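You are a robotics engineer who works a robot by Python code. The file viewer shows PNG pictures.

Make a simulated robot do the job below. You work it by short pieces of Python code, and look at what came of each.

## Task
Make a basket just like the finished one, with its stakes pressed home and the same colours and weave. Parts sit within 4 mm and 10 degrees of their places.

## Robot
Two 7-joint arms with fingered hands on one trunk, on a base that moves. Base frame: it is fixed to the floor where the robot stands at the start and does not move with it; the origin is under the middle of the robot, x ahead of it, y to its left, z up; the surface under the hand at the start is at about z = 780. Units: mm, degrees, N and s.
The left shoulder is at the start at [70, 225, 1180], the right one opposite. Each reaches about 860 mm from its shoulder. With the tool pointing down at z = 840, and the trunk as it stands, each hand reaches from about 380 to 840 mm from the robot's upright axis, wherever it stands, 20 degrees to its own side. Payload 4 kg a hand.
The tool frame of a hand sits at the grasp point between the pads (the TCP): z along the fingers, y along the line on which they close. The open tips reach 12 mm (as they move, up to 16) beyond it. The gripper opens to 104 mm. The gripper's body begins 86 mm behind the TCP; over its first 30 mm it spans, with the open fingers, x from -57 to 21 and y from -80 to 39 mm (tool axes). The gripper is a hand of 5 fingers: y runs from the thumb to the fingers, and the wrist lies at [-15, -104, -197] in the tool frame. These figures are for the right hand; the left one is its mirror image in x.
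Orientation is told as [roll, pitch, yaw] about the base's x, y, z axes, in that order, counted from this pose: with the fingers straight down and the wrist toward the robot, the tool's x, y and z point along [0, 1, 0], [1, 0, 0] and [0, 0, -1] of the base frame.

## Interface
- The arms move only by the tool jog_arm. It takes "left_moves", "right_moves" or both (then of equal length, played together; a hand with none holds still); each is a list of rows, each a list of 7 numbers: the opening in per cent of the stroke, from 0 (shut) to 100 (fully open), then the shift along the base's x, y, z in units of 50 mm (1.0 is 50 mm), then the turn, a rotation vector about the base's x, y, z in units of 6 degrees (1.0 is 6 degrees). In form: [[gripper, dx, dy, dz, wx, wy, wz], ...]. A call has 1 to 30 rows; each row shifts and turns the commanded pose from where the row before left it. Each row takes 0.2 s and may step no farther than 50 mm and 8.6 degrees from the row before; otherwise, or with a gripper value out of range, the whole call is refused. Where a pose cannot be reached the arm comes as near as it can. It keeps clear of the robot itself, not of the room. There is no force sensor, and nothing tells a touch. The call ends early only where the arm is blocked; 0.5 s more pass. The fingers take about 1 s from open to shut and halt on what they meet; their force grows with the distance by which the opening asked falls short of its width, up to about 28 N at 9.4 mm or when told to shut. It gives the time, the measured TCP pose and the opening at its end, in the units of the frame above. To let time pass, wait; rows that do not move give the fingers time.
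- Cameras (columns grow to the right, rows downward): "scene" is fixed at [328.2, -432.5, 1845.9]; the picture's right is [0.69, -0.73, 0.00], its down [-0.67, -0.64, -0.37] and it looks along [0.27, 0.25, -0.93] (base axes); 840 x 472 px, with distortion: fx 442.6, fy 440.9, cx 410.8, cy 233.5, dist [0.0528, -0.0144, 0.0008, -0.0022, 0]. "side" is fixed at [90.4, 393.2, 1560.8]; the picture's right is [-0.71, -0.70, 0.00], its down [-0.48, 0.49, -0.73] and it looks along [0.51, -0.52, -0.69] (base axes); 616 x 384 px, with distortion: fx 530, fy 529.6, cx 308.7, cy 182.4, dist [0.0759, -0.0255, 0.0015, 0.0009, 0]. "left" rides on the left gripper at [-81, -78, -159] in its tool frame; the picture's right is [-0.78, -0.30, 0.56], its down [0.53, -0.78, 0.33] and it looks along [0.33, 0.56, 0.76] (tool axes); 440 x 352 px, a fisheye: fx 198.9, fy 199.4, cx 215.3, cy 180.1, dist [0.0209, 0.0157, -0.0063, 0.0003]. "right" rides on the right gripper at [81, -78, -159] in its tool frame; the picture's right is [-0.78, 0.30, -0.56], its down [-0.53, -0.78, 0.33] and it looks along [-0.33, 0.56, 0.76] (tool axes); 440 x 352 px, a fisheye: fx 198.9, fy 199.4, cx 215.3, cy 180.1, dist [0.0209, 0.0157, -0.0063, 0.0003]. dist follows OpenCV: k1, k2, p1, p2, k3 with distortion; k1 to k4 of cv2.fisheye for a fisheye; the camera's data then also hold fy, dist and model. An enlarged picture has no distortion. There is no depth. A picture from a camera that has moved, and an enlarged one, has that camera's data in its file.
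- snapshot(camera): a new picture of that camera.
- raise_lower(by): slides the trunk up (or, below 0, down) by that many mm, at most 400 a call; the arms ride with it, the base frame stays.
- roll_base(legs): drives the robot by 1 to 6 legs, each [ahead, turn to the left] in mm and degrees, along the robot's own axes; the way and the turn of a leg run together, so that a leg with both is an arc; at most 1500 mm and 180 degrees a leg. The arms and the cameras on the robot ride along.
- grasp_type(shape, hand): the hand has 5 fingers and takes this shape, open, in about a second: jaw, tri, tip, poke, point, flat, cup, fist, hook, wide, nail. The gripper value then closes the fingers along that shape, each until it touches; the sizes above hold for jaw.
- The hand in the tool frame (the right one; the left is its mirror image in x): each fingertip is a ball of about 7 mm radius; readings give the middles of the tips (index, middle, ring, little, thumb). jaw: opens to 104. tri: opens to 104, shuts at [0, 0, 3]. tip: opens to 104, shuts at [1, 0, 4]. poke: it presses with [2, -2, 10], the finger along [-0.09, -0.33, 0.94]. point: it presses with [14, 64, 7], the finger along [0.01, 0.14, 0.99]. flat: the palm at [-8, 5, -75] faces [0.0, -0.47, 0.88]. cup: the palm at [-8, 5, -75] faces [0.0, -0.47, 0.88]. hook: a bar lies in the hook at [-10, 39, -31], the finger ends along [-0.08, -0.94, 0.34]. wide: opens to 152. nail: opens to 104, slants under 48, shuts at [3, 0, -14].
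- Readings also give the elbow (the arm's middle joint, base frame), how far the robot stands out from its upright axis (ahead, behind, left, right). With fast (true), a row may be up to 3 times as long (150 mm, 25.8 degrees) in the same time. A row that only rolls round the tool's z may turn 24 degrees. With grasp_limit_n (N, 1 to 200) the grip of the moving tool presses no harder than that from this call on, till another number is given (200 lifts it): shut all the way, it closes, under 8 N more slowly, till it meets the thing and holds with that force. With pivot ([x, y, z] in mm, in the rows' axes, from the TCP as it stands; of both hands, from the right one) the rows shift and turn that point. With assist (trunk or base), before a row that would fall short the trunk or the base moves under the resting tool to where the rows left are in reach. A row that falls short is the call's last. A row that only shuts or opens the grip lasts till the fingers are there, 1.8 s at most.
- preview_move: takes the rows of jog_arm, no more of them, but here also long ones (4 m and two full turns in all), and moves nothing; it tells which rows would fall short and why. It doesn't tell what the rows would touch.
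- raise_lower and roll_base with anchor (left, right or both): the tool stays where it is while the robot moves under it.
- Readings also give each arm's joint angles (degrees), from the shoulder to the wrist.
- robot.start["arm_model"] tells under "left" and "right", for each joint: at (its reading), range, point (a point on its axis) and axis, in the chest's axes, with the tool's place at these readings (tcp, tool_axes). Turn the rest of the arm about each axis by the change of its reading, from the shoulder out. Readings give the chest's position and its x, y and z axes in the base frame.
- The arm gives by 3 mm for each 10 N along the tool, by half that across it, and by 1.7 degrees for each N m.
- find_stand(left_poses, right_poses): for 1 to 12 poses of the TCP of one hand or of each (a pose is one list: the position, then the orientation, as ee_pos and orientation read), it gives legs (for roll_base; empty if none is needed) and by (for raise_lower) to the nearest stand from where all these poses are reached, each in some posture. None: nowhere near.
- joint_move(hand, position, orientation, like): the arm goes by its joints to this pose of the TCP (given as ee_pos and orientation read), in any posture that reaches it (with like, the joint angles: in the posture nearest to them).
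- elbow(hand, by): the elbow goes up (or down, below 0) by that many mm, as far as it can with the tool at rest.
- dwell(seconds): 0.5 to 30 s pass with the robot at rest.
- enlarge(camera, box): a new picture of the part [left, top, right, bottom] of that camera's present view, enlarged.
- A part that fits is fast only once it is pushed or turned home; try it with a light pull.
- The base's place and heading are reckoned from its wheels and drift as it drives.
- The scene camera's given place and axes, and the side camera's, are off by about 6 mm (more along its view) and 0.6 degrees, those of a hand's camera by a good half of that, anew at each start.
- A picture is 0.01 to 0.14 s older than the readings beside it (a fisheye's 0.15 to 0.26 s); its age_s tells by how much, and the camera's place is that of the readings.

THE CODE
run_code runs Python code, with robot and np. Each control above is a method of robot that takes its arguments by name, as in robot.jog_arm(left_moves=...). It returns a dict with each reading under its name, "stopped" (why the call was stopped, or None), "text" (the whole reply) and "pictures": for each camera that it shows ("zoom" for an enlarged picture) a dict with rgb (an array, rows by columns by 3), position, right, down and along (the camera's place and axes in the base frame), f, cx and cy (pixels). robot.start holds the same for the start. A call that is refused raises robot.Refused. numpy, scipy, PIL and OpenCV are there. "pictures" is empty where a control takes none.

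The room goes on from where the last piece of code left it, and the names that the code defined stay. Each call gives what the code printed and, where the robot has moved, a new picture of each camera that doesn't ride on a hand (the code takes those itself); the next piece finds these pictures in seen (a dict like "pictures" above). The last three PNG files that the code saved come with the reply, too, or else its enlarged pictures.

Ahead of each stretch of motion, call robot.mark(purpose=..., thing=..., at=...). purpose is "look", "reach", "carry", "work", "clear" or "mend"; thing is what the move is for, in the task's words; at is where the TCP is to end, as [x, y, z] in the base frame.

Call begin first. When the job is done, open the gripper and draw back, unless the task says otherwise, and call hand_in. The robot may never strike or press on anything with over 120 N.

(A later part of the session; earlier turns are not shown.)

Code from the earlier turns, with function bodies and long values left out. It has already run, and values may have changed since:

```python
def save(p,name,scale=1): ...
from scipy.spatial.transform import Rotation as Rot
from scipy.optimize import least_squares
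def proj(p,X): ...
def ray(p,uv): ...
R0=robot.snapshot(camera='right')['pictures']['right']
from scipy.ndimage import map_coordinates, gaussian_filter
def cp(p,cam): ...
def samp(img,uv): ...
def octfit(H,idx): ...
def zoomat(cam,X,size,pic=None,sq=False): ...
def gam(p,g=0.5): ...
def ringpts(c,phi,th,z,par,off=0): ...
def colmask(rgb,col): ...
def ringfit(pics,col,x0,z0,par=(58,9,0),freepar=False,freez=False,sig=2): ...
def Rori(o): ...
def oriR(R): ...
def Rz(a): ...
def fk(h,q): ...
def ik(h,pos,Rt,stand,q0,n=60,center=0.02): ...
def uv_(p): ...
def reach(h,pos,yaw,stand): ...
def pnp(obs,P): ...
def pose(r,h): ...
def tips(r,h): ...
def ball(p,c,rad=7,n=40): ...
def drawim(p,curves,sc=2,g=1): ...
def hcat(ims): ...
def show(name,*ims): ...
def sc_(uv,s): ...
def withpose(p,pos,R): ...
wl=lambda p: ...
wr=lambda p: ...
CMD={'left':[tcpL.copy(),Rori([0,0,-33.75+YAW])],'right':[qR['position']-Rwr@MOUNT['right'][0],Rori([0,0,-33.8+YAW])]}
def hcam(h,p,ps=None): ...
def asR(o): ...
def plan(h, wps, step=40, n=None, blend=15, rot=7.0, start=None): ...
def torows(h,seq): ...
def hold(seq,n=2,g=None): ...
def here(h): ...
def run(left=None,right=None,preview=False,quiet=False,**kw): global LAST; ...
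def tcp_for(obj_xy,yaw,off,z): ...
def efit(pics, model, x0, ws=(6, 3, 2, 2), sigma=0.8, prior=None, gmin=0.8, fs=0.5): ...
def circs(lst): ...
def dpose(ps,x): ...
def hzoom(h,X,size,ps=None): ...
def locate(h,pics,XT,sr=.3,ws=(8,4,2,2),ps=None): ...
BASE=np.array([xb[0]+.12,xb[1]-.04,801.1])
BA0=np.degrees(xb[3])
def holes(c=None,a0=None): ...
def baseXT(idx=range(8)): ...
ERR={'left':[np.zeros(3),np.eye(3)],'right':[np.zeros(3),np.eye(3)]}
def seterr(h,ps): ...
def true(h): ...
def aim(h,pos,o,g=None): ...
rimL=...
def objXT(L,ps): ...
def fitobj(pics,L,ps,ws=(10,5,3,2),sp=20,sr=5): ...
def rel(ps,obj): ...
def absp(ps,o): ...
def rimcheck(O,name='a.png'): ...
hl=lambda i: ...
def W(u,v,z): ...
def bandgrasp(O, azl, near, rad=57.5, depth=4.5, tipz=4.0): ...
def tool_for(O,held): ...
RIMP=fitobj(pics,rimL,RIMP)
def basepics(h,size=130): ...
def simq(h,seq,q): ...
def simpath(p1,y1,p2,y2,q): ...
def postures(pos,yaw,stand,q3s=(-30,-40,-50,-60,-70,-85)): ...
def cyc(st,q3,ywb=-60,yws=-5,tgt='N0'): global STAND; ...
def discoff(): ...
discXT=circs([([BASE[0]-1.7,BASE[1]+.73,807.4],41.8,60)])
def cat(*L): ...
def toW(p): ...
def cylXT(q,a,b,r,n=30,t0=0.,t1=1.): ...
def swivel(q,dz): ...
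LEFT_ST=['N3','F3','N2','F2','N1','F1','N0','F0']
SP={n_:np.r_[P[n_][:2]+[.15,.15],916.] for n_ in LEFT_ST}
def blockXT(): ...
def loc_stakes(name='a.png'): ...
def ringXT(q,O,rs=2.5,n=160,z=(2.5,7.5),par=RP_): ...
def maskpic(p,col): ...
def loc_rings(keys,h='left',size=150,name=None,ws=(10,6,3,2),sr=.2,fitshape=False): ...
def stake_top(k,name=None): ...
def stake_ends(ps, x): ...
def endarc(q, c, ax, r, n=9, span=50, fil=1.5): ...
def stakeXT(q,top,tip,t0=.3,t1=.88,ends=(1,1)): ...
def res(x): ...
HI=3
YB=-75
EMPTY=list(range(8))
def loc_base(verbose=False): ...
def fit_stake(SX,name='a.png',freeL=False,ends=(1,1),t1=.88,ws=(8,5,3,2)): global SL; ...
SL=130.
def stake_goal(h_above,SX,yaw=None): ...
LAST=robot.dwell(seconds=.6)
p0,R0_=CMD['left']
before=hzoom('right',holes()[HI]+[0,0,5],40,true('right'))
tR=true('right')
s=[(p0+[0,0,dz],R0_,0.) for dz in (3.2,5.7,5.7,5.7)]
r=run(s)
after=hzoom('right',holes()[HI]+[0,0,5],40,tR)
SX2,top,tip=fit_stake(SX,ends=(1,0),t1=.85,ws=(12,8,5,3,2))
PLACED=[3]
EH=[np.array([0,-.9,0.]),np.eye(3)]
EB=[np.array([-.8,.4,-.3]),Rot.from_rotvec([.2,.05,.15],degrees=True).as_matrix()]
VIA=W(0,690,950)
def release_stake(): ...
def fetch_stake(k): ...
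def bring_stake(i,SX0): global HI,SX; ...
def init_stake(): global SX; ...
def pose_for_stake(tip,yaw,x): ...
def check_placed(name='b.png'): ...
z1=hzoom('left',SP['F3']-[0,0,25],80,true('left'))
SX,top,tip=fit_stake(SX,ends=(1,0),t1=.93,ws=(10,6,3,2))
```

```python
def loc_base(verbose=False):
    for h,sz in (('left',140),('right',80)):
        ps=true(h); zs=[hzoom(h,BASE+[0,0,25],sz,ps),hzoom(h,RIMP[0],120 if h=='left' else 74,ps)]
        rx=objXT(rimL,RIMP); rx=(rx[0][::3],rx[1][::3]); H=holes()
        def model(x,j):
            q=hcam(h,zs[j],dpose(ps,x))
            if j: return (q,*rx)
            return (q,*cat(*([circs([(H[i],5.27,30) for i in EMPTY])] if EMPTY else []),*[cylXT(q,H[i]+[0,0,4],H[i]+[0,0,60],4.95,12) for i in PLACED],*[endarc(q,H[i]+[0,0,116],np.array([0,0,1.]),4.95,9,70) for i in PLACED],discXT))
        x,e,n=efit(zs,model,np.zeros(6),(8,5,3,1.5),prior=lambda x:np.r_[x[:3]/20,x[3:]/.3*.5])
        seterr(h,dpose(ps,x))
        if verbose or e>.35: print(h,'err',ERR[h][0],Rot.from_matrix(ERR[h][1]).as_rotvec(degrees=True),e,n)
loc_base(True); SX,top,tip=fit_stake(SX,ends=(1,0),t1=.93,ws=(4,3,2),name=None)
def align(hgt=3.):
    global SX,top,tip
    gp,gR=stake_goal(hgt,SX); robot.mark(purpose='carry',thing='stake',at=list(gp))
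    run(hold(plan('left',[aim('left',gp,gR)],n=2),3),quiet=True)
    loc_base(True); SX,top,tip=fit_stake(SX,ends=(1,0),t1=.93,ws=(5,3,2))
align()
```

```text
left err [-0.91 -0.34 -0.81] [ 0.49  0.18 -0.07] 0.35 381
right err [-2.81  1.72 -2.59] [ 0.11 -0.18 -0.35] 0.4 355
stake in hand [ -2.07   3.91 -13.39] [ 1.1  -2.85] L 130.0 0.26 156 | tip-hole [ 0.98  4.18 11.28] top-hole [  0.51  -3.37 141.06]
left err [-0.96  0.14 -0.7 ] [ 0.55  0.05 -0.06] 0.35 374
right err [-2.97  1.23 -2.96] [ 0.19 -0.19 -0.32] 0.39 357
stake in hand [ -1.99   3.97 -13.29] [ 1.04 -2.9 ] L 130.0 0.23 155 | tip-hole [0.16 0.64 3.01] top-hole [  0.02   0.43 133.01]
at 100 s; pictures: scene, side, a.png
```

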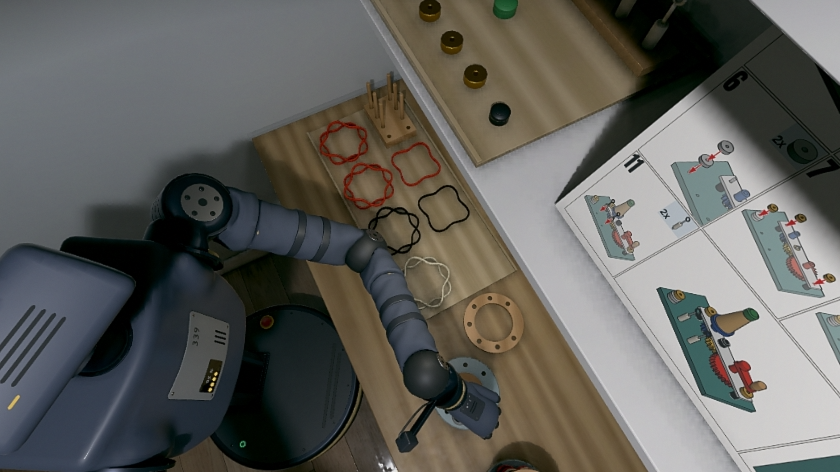

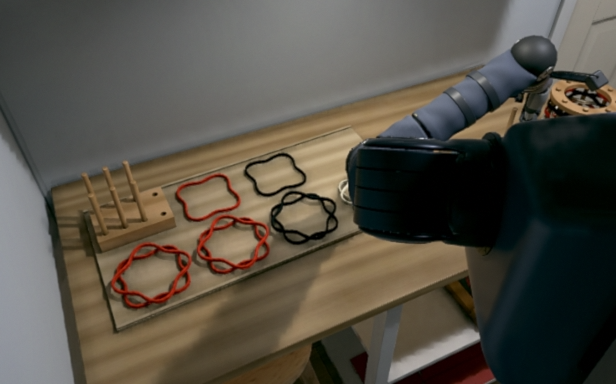

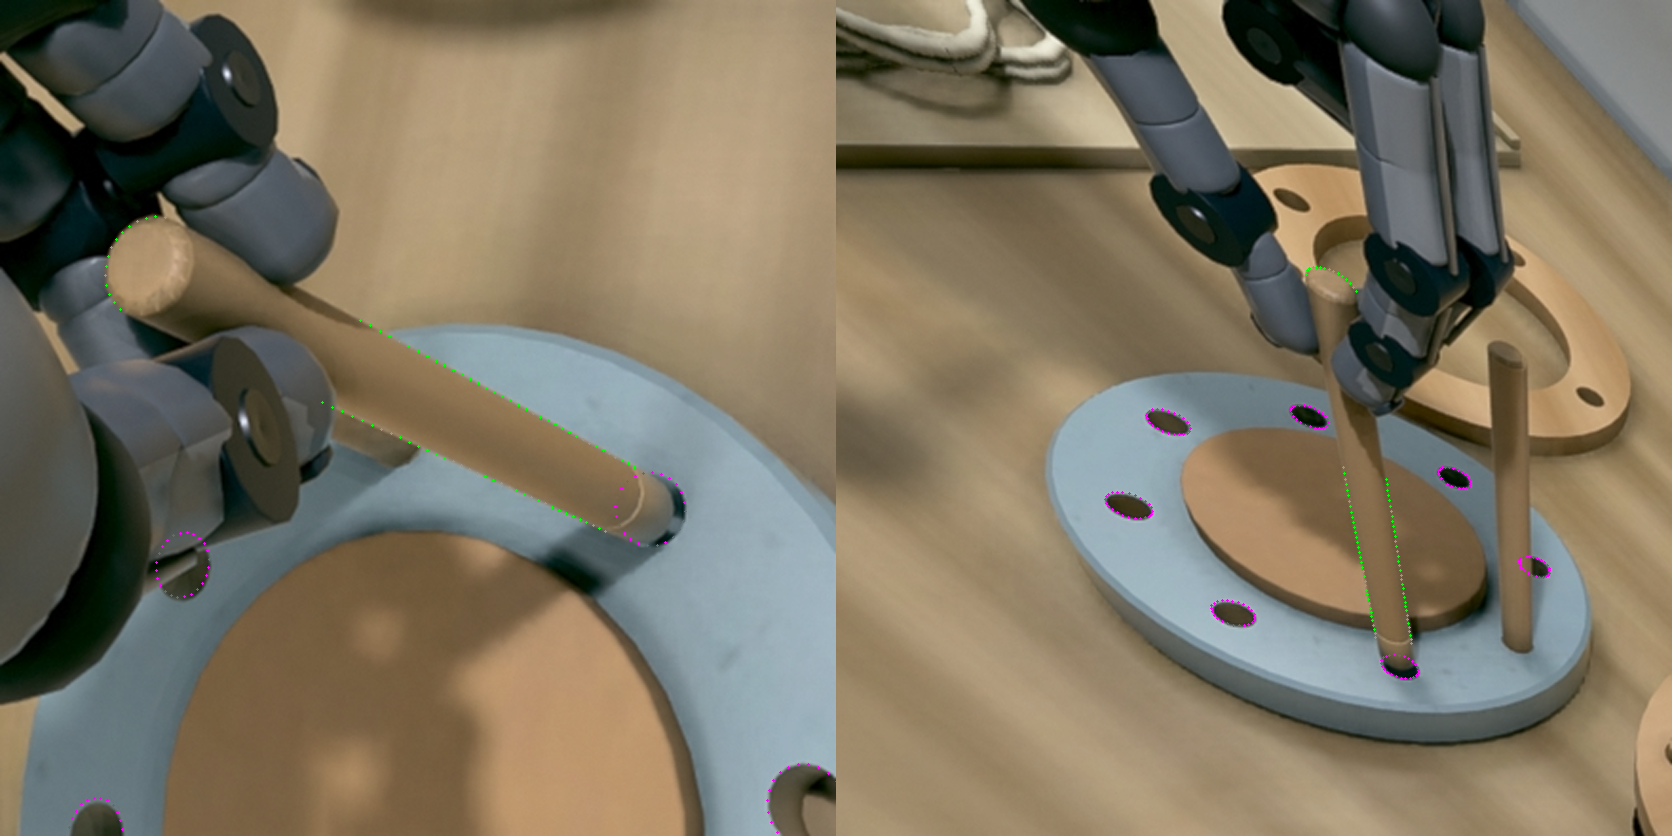

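```python
def insert_press():
    global SX,top,tip
    p0,R0_=CMD['left']; e=tip-holes()[HI]; d=np.r_[-e[:2],0]; zs=-e[2]-14
    robot.mark(purpose='work',thing='stake',at=list(p0+d+[0,0,zs-5]))
    steps=([-(e[2]-3)] if e[2]>4.5 else [])+[-e[2]+1.5,-e[2]-2,-e[2]-7,zs+2,zs-2,zs-5,zs-5,zs-5]
    r=run([(p0+d+[0,0,dz],R0_,0.) for dz in steps],quiet=True)
    EMPTY.remove(HI); loc_base(); print('pressed: arm gives',ERR['left'][0])
    SX,top,tip=fit_stake(SX+[0,0,0,0,-1],ends=(1,0),t1=.85,ws=(12,8,5,3,2),name='b.png')
    return top[2]-801.1
def pull():
    global SX,top,tip
    p0,R0_=CMD['left']; robot.mark(purpose='work',thing='stake',at=list(p0+[0,0,6]))
    run([(p0+[0,0,dz],R0_,0.) for dz in (3.5,6.2,6.2,6.2)],quiet=True)
    loc_base(); print('pulled: arm gives',ERR['left'][0])
    SX,top,tip=fit_stake(SX+[0,0,0,0,1],ends=(1,0),t1=.85,ws=(10,6,3,2))
    z=hzoom('right',holes()[HI]+[0,0,5],36,true('right')); z2=hzoom('left',holes()[HI]+[0,0,5],50,true('left')); show('c.png',drawim(z,[],1.1),drawim(z2,[],1.1))
    return top[2]-801.1
if insert_press()<117.2: pull()
```

```text
right err [-2.39  1.51 -6.91] [ 0.54 -0.3  -0.36] 0.4 322
pressed: arm gives [-1.15  0.83  1.59]
stake in hand [ -1.15   5.65 -14.82] [ 0.87 -3.93] L 130.0 0.21 157 | tip-hole [  0.04   0.23 -15.04] top-hole [  1.06  -1.12 114.95]
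left err [-1.37  0.77 -4.2 ] [ 0.69  0.11 -0.05] 0.36 328
pulled: arm gives [-1.37  0.77 -4.2 ]
stake in hand [ -1.35   5.72 -14.68] [ 0.99 -3.31] L 130.0 0.23 154 | tip-hole [  0.22   0.1  -14.84] top-hole [  0.58  -1.27 115.15]
at 103 s; pictures: scene, side, b.png, a.png, c.png
```

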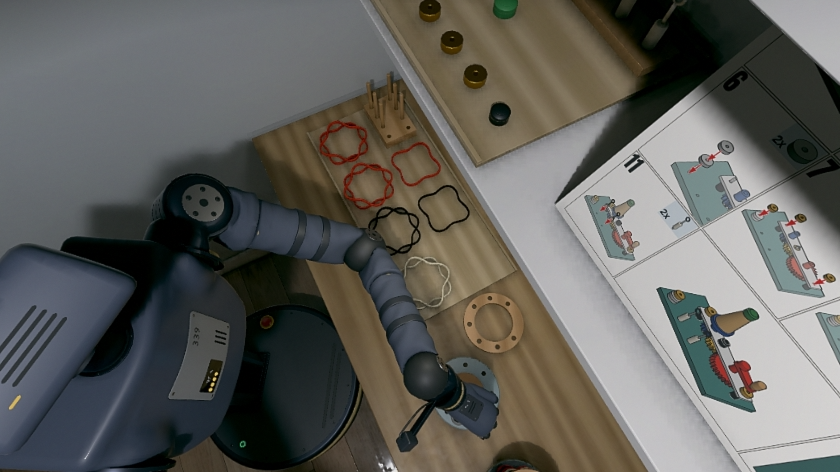

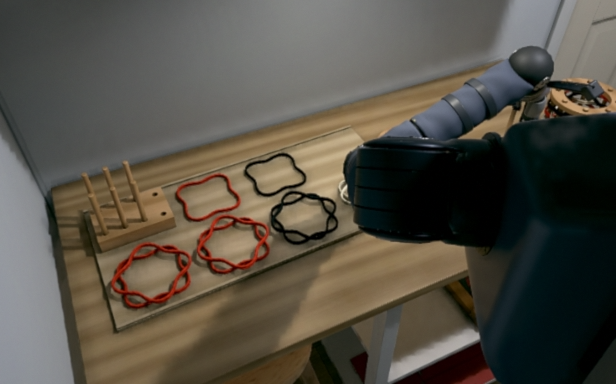

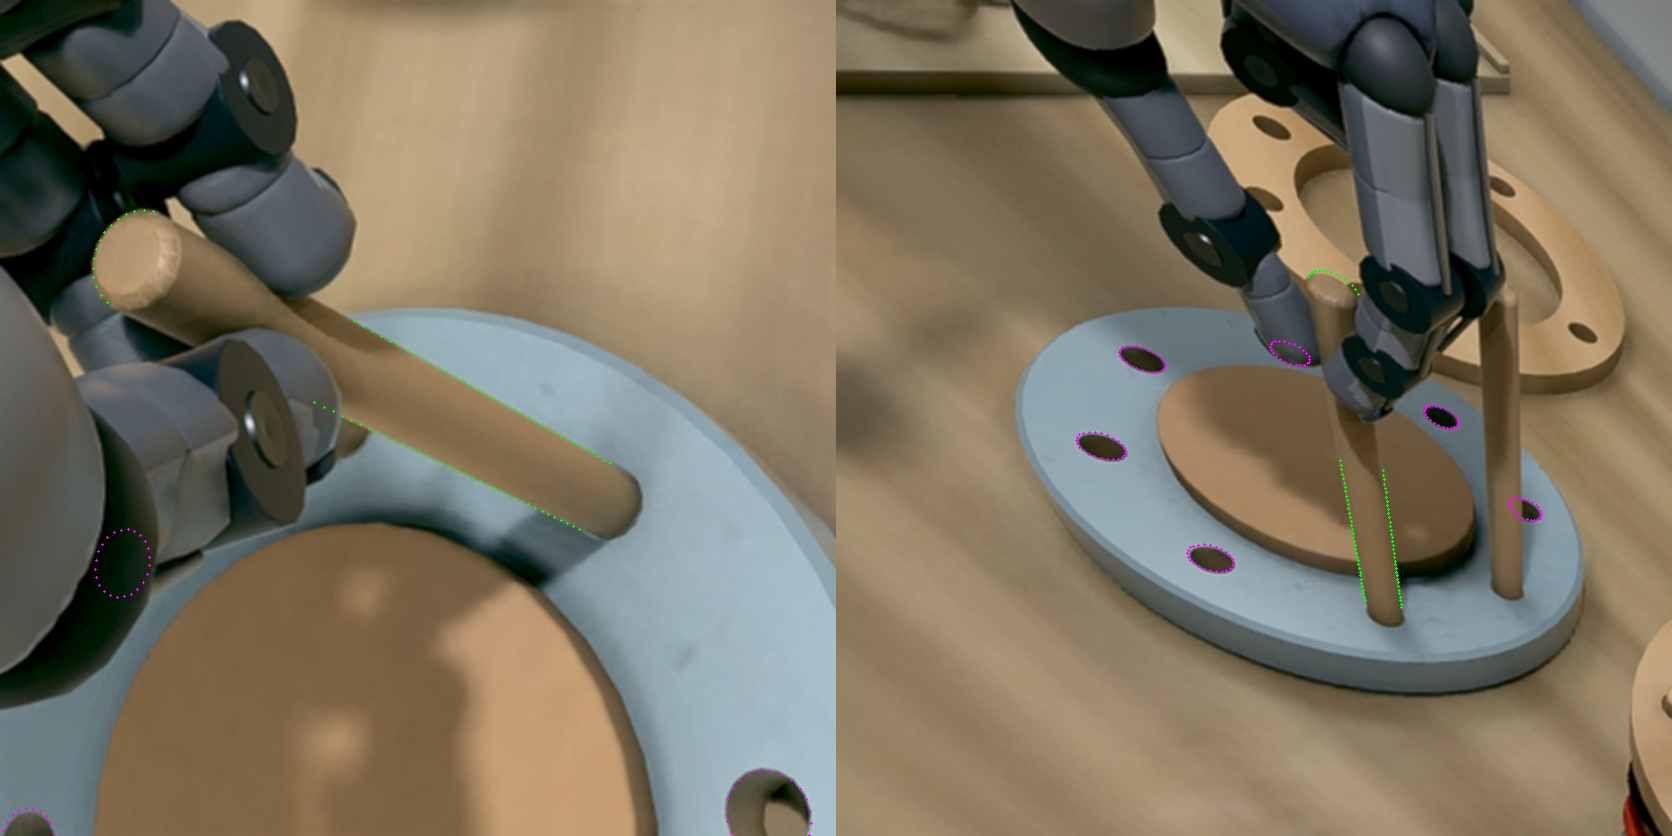

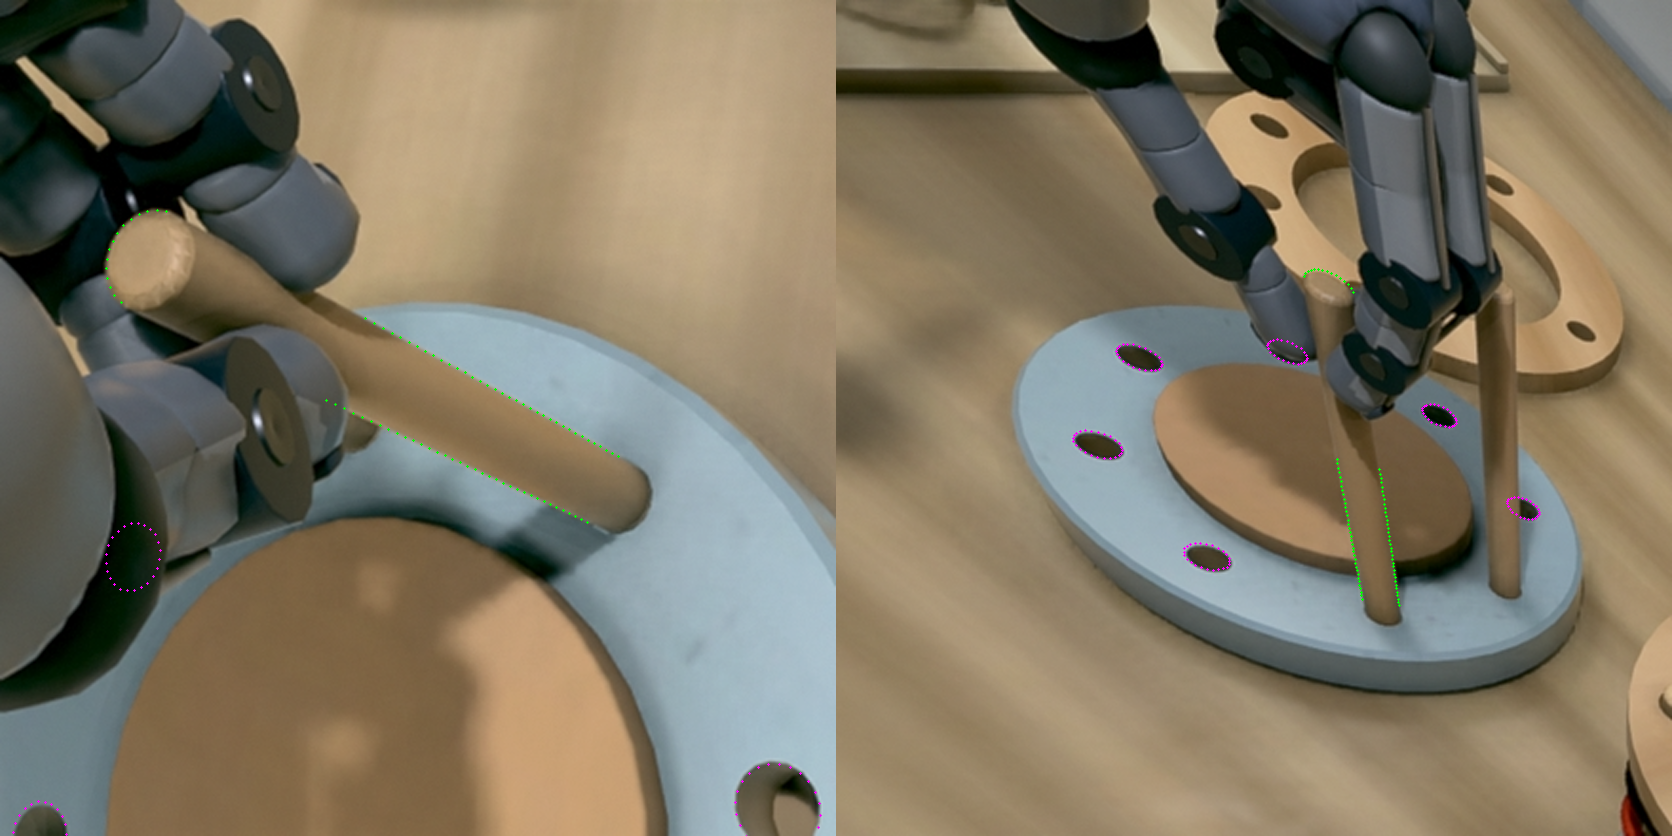

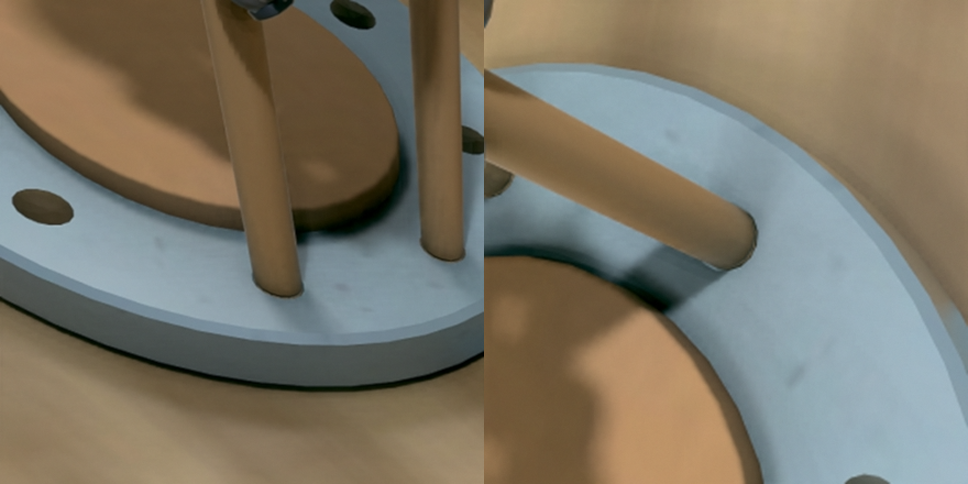

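```python
def pull():
    global SX,top,tip
    p0,R0_=CMD['left']; up=max(ERR['left'][0][2]+.3,0)+2.6; robot.mark(purpose='work',thing='stake',at=list(p0+[0,0,up]))
    run([(p0+[0,0,dz],R0_,0.) for dz in (up*.6,up,up,up)],quiet=True)
    loc_base(); print('pulled: arm gives',ERR['left'][0])
    SX,top,tip=fit_stake(SX+[0,0,0,0,1],ends=(1,0),t1=.85,ws=(10,6,3,2),name=None)
    z=hzoom('right',holes()[HI]+[0,0,5],36,true('right')); z2=hzoom('left',holes()[HI]+[0,0,5],50,true('left')); show('c.png',drawim(z,[],1.1),drawim(z2,[],1.1))
    return top[2]-801.1
def scene_base(name='b.png'):
    global BASE,BA0,discXT
    z3=zoomat('scene',BASE+[0,0,50],140); q=cp(z3,'s')
    def model(x,j):
        H=holes([x[0],x[1],801.1],x[2]); return (q,*cat(*([circs([(H[i],5.27,30) for i in EMPTY])] if EMPTY else []),*[circs([(H[i]+[0,0,114.8],4.95,24)]) for i in PLACED]))
    x,e,n=efit([q],model,[*BASE[:2],BA0],(5,3,1.5)); print('base moved',x-[*BASE[:2],BA0],e,n); BASE=np.r_[x[:2],801.1]; BA0=x[2]
    x,e,n=efit([q],lambda x,j:(q,*circs([([x[0],x[1],807.4],41.8,120)])),discXT[0].mean(0)[:2],(6,3,1.5)); print('disc off',x-BASE[:2],e,n); discXT=circs([([*x,807.4],41.8,60)])
    tops=[efit([q],lambda x,j:(q,*circs([([x[0],x[1],915.9],4.95,40)])),holes()[i][:2],(4,2,1.5))[0]-holes()[i][:2] for i in PLACED]; print('tops off',np.array(tops).round(1).tolist())
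    if name: show(name,drawim(q,[model([*BASE[:2],BA0],0)[1],discXT[0]],1.3,.9))
def next_stake(k,i):
    release_stake(); fetch_stake(k); LEFT_ST.remove(k); scene_base()
    bring_stake(i,np.array([-2.0,3.5,np.radians(1.2),np.radians(-3.0),-12.]))
    global SX,top,tip
    loc_base(True); init_stake(); SX,top,tip=fit_stake(SX,ends=(1,0),t1=.93,ws=(10,6,3,2))
PLACED.append(4); LEFT_ST.remove('F3')
next_stake('N2',1)
```

```text
left rows 27 t 110.9 cmd [802.37 115.97 905.3 ] read-cmd [-2.2  -0.62 -0.72] ori [0.1, 0.0, -6.0] w 3.0 elbow [443.7, 262.4, 988.4] q [-29.5, 46.6, 55.9, 106.6, 42.4, -79.9, 21.8]
elbow uv [390.05 334.43] [[-8.6, 4.6, 4.8], [9.0, 5.7, 3.4], [-0.3, -8.8, 2.1]]
base moved [ 0.82 -0.45  0.74] 0.13 219
disc off [-1.61  0.74] 0.35 101
tops off [[-0.0, 0.3], [-0.1, 0.1]]
clearance 85.97524348592152
left rows 26 t 116.2 cmd [ 496.86 -507.25  928.15] read-cmd [-0.09 -0.37 -0.56] ori [-1.3, -2.8, -75.8] w 3.3 elbow [530.8, -120.3, 988.3] q [50.9, 17.2, -45.5, 94.6, 33.8, -80.8, 25.4]
[[-9.1, 3.0, 4.0], [9.0, 5.7, 3.4], [-1.0, -7.6, 2.1]]
left err [-0.39 -0.83 -1.29] [0.49 0.22 0.24] 0.19 398
right err [-0.97 -0.53 -0.98] [ 0.08 -0.06 -0.04] 0.28 382
coarse [ 1.2 -5. ] 1.5
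stake in hand [ 3.1   6.07 -8.31] [-1.29 -6.56] L 130.0 0.25 148 | tip-hole [-1.19  3.97  4.75] top-hole [  6.7   -2.98 134.33]
at 116 s; pictures: scene, side, b.png, a.png
```

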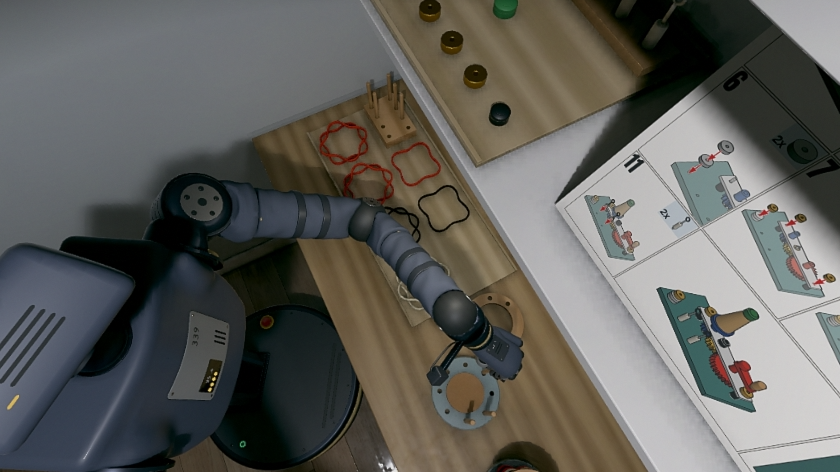

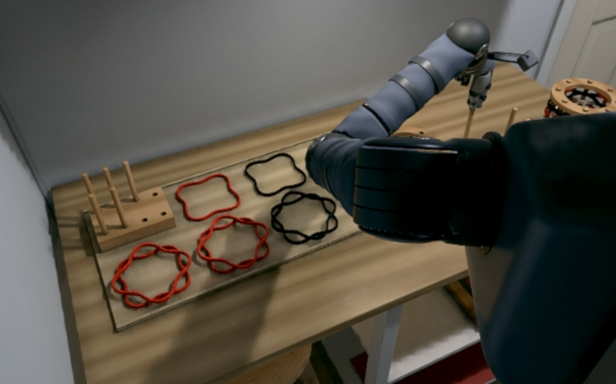

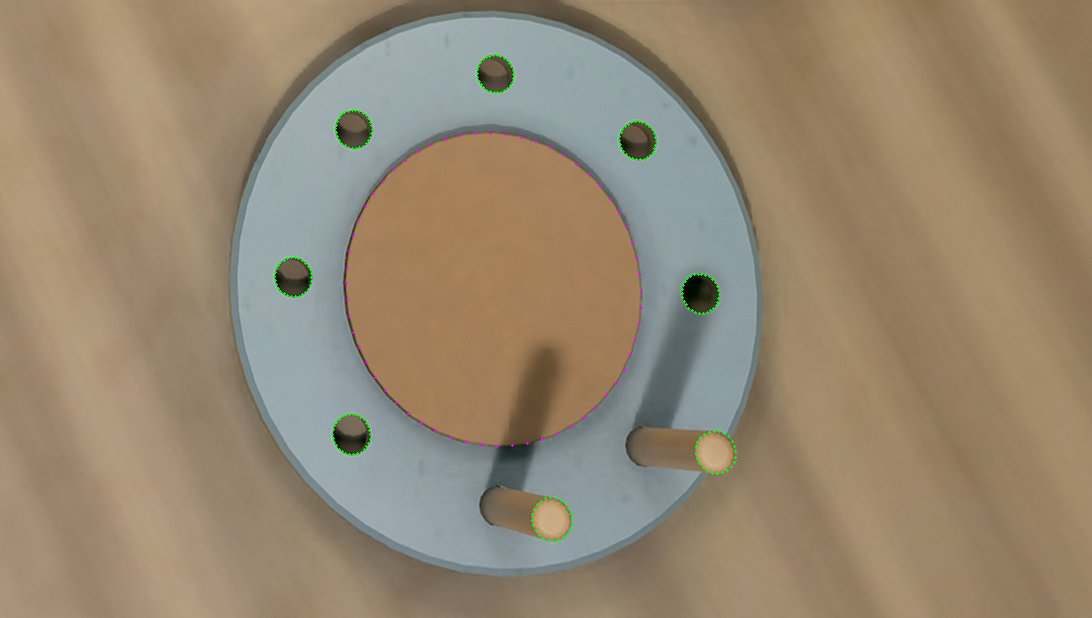

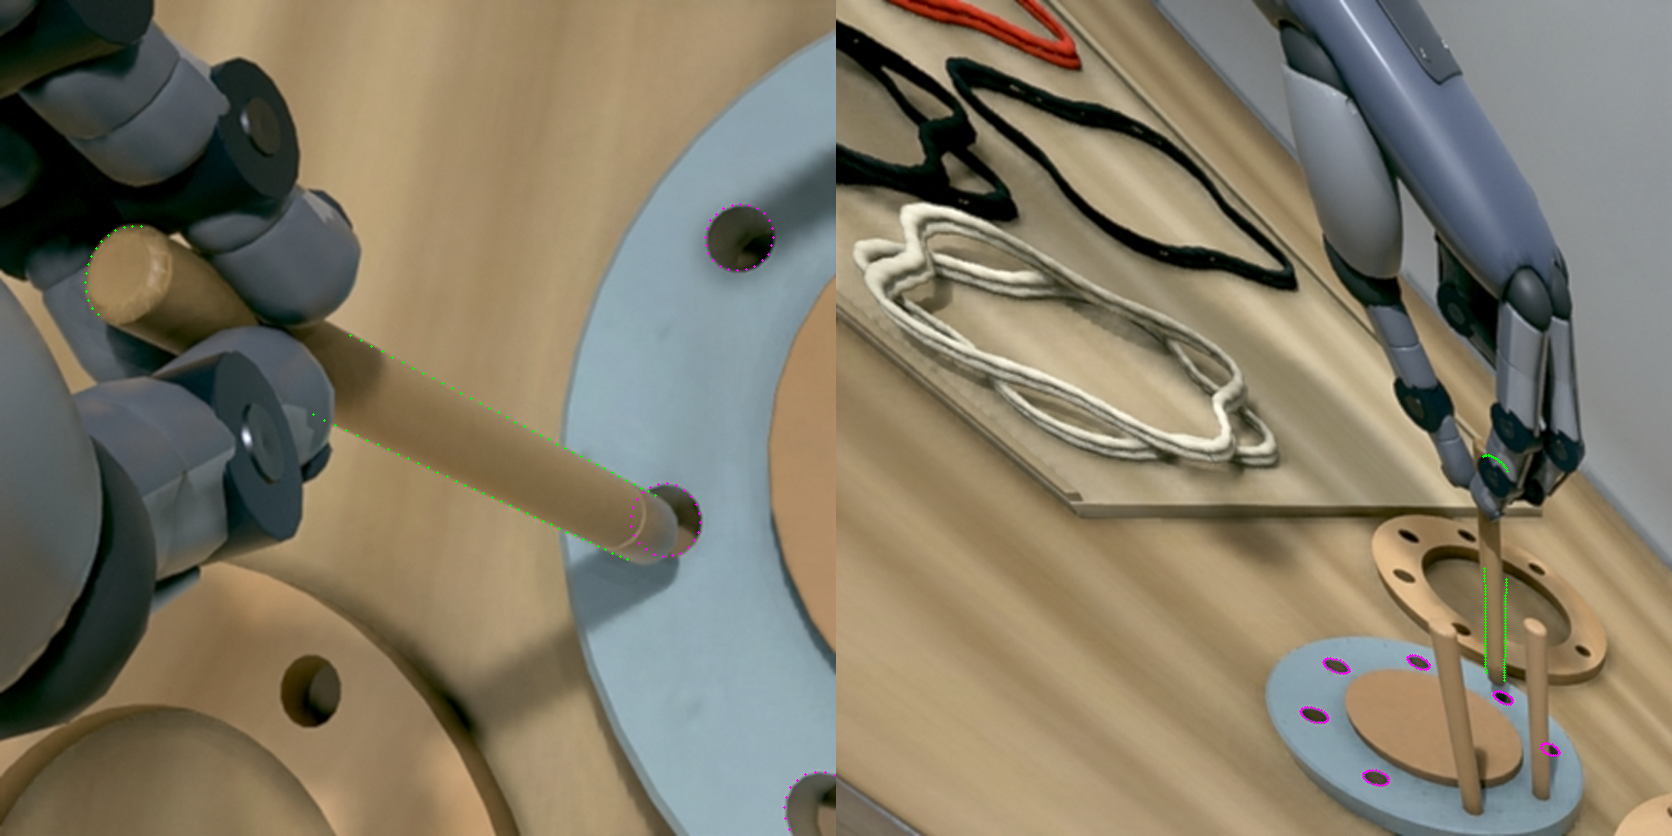

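```python
def rzoom(X,mm=190):
    # a box of the right camera that spans about mm at X
    t=true('right'); q=hcam('right',R0,t); D=np.linalg.norm(X-q['position']); size=mm/D*199
    for it in range(4):
        z=hzoom('right',X,size,t); qz=hcam('right',z,t); u=proj(qz,X)[0]; w=np.linalg.norm(np.cross(ray(qz,[0,220])[0],ray(qz,[439,220])[0]))*D
        if w<mm*1.35 and np.abs(u-220).max()<70: break
        size*=.8
    return z
top,tip=stake_ends(true('left'),SX); z=rzoom(top*.5+tip*.5,150); print(z['f']); q=hcam('right',z,true('right'))
show('a.png',drawim(q,[],2,.8),drawim(q,[stakeXT(q,top,tip)[0]],2,.8))
```

```text
558.5
at 116 s; pictures: a.png
```

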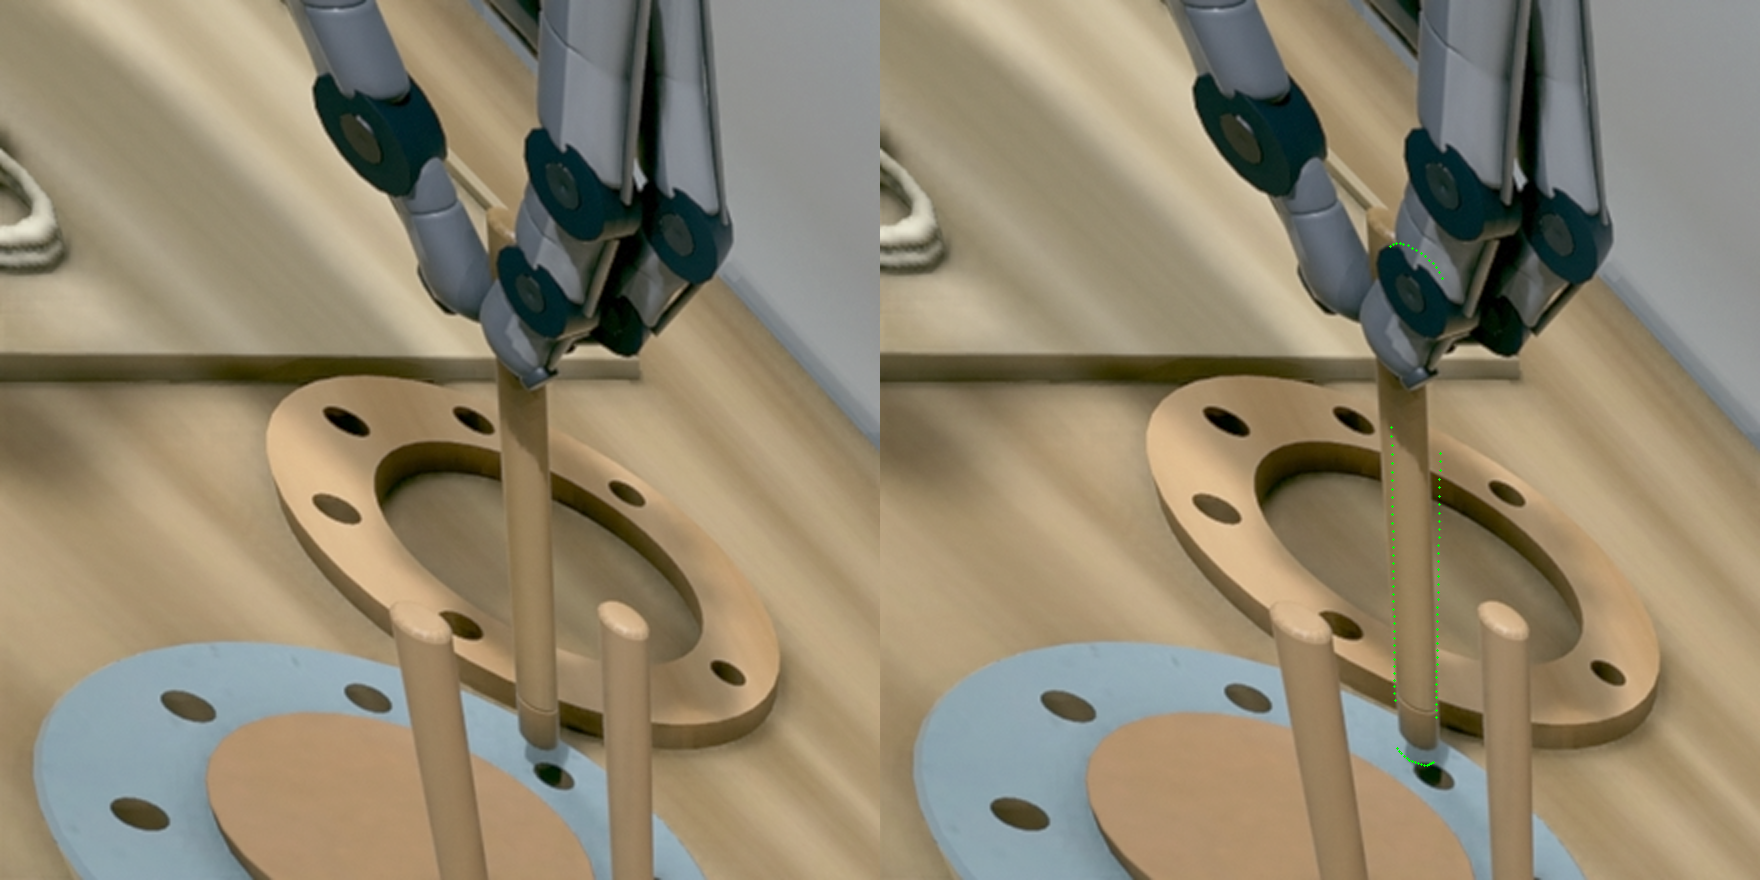

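```python
def stake_pics(SX):
    TL=true('left'); top,tip=stake_ends(TL,SX)
    return [hcam('left',hzoom('left',top*.55+tip*.45,80,TL),TL),hcam('right',rzoom(top*.45+tip*.55,160),true('right'))]
def coarse_stake(pp,SX,rt=5,rb=13):
    TL=true('left'); top,tip=stake_ends(TL,SX); planes=[]
    for j,q in enumerate(pp):
        img=gaussian_filter(np.asarray(q['rgb'],float),(1,1,0)); ax=(tip-top)/SL; s=np.cross(ax,top-q['position']); s/=np.linalg.norm(s)
        t=np.linspace(.36 if j==0 else .42,.97,40); off=np.arange(-22,22.01,.25)
        G=(top+np.outer(t,tip-top))[:,None]+off[None,:,None]*s; v=samp(img,proj(q,G.reshape(-1,3)).reshape(len(t),len(off),2))
        g=np.linalg.norm(np.gradient(v,axis=1),axis=2); g=np.sqrt(np.minimum(g,4)); best=(-1,0,0)
        for a in np.arange(-rt,rt+.1,.25):
            for b in np.arange(-rb,rb+.1,.25):
                o=a+(b-a)*t; i=np.arange(len(t)); f=lambda d:g[i,np.round((o+d+22)*4).astype(int)].mean()
                sc=min(f(4.95),f(-4.95))+.5*(f(4.95)+f(-4.95))-(f(0)+f(2.5)+f(-2.5))/3
                if sc>best[0]: best=(sc,a,b)
        planes.append((q['position'],top+best[1]*s,tip+best[2]*s))
    def res(x):
        e=stake_ends(TL,np.r_[x,SX[4]]); r=[]
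        for c,a,b in planes:
            n=np.cross(a-c,b-c); n/=np.linalg.norm(n); r+=[(e[0]-c)@n,(e[1]-c)@n]
        return r
    return np.r_[least_squares(res,SX[:4]).x,SX[4]]
def fit_stake(SX,name='a.png',ends=(1,0),t1=.93,ws=(4,3,2),coarse=True,rb=13):
    TL=true('left'); pp=stake_pics(SX)
    if coarse: SX=coarse_stake(pp,SX,rb=rb)
    def model(x,j): return (pp[j],*stakeXT(pp[j],*stake_ends(TL,x),t0=.33 if j==0 else .42,t1=t1,ends=(1 if j==0 else 0,ends[1])))
    # the height first, from the top's outline in the left picture
    z,e,n=efit(pp[:1],lambda z,j:(pp[0],*endarc(pp[0],stake_ends(TL,np.r_[SX[:4],z])[0],-TL[1]@np.r_[SX[2:4],1],4.95,21,70)),[SX[4]],(16,8,4))
    x,e,n=efit(pp,model,np.r_[SX[:4],z],ws,prior=lambda x:(x[[0,1,4]]-SX[[0,1,4]])/5,gmin=.5)
    top,tip=stake_ends(TL,x); H=holes()[HI]
    print('stake in hand',x[[0,1,4]],np.degrees(x[2:4]),e,n,'| tip-hole',tip-H,'top-hole',top-H)
    if name: show(name,*[drawim(c,[stakeXT(c,top,tip,.33,t1,(1,t1>.9))[0],baseXT(EMPTY)[0] if EMPTY else discXT[0]],1.6,.9) for j,c in enumerate(pp)])
    return x,top,tip
SX,top,tip=fit_stake(np.array([-1.0,3.5,np.radians(1.2),np.radians(-3.0),-12.]))
```

```text
stake in hand [  0.67   3.12 -13.13] [ 0.32 -4.62] 0.31 151 | tip-hole [0.03 3.07 9.15] top-hole [  3.3   -0.61 139.06]
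at 116 s; pictures: a.png
```

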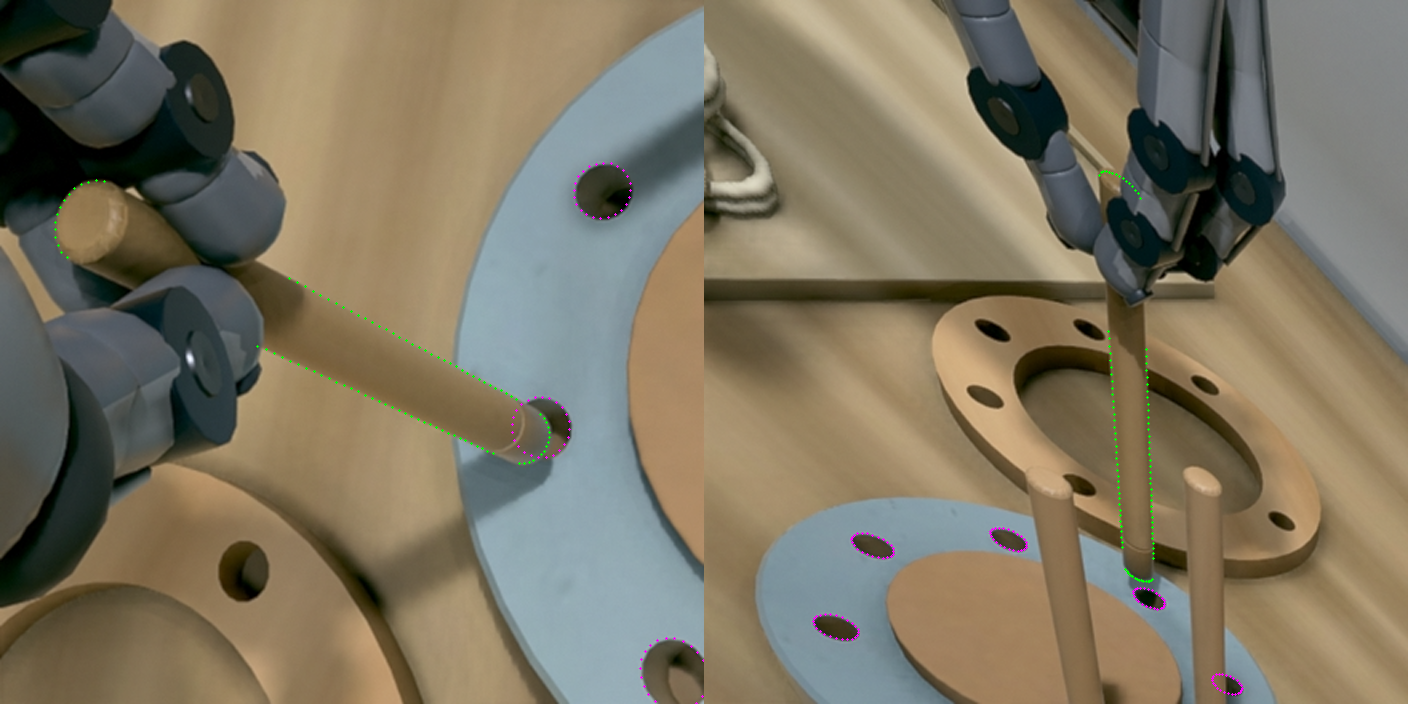

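```python
def align(hgt=3.):
    global SX,top,tip
    gp,gR=stake_goal(hgt,SX); robot.mark(purpose='carry',thing='stake',at=list(gp))
    run(hold(plan('left',[aim('left',gp,gR)],n=2),3),quiet=True)
    loc_base(); SX,top,tip=fit_stake(SX,rb=5)
def insert_press(over=5.):
    global SX,top,tip
    p0,R0_=CMD['left']; e=tip-holes()[HI]; d=np.r_[-e[:2],0]; zs=-e[2]-14
    assert np.linalg.norm(e[:2])<2.2 and np.linalg.norm((top-tip)[:2])<2.5,(e,top-tip)
    robot.mark(purpose='work',thing='stake',at=list(p0+d+[0,0,zs-over]))
    steps=([-(e[2]-4)] if e[2]>5.5 else [])+[-e[2]+1.5,-e[2]-2,-e[2]-7,zs+2,zs-2,zs-over,zs-over,zs-over]
    r=run([(p0+d+[0,0,dz],R0_,0.) for dz in steps],quiet=True)
    EMPTY.remove(HI); loc_base(); print('pressed: arm gives',ERR['left'][0])
    SX,top,tip=fit_stake(SX+[0,0,0,0,-1],t1=.85,name='b.png',rb=6)
    return top[2]-801.1
def pull():
    global SX,top,tip
    p0,R0_=CMD['left']; up=max(ERR['left'][0][2]+.6,0)+2.6; robot.mark(purpose='work',thing='stake',at=list(p0+[0,0,up]))
    run([(p0+[0,0,dz],R0_,0.) for dz in (up*.6,up,up,up)],quiet=True)
    loc_base(); print('pulled: arm gives',ERR['left'][0])
    SX,top,tip=fit_stake(SX+[0,0,0,0,1],t1=.85,name=None,rb=5)
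    z=hzoom('right',holes()[HI]+[0,0,5],30,true('right')); z2=hzoom('left',holes()[HI]+[0,0,5],50,true('left')); show('c.png',drawim(z,[],1.1),drawim(z2,[],1.1))
    return top[2]-801.1
def next_stake(k,i):
    global SX,top,tip
    PLACED.append(HI); release_stake(); fetch_stake(k); LEFT_ST.remove(k); scene_base()
    bring_stake(i,np.array([-1.2,3.3,np.radians(.9),np.radians(-3.5),-12.5]))
    loc_base(True); SX,top,tip=fit_stake(SX)
align()
if insert_press()<117.2: pull()
```

```text
stake in hand [  0.9    3.42 -12.65] [ 0.15 -4.96] 0.24 151 | tip-hole [0.9  0.96 2.71] top-hole [  0.67   0.76 132.71]
pressed: arm gives [-0.64  1.22  2.28]
stake in hand [  0.81   4.06 -13.28] [ 0.55 -4.81] 0.2 153 | tip-hole [  0.36  -0.13 -14.87] top-hole [ -0.95   0.23 115.13]
pulled: arm gives [-0.69  1.22 -2.55]
stake in hand [  0.7    4.02 -12.72] [ 0.63 -4.42] 0.28 154 | tip-hole [  0.39   0.06 -14.82] top-hole [ -1.14   0.24 115.17]
at 120 s; pictures: scene, side, a.png, b.png, c.png
```

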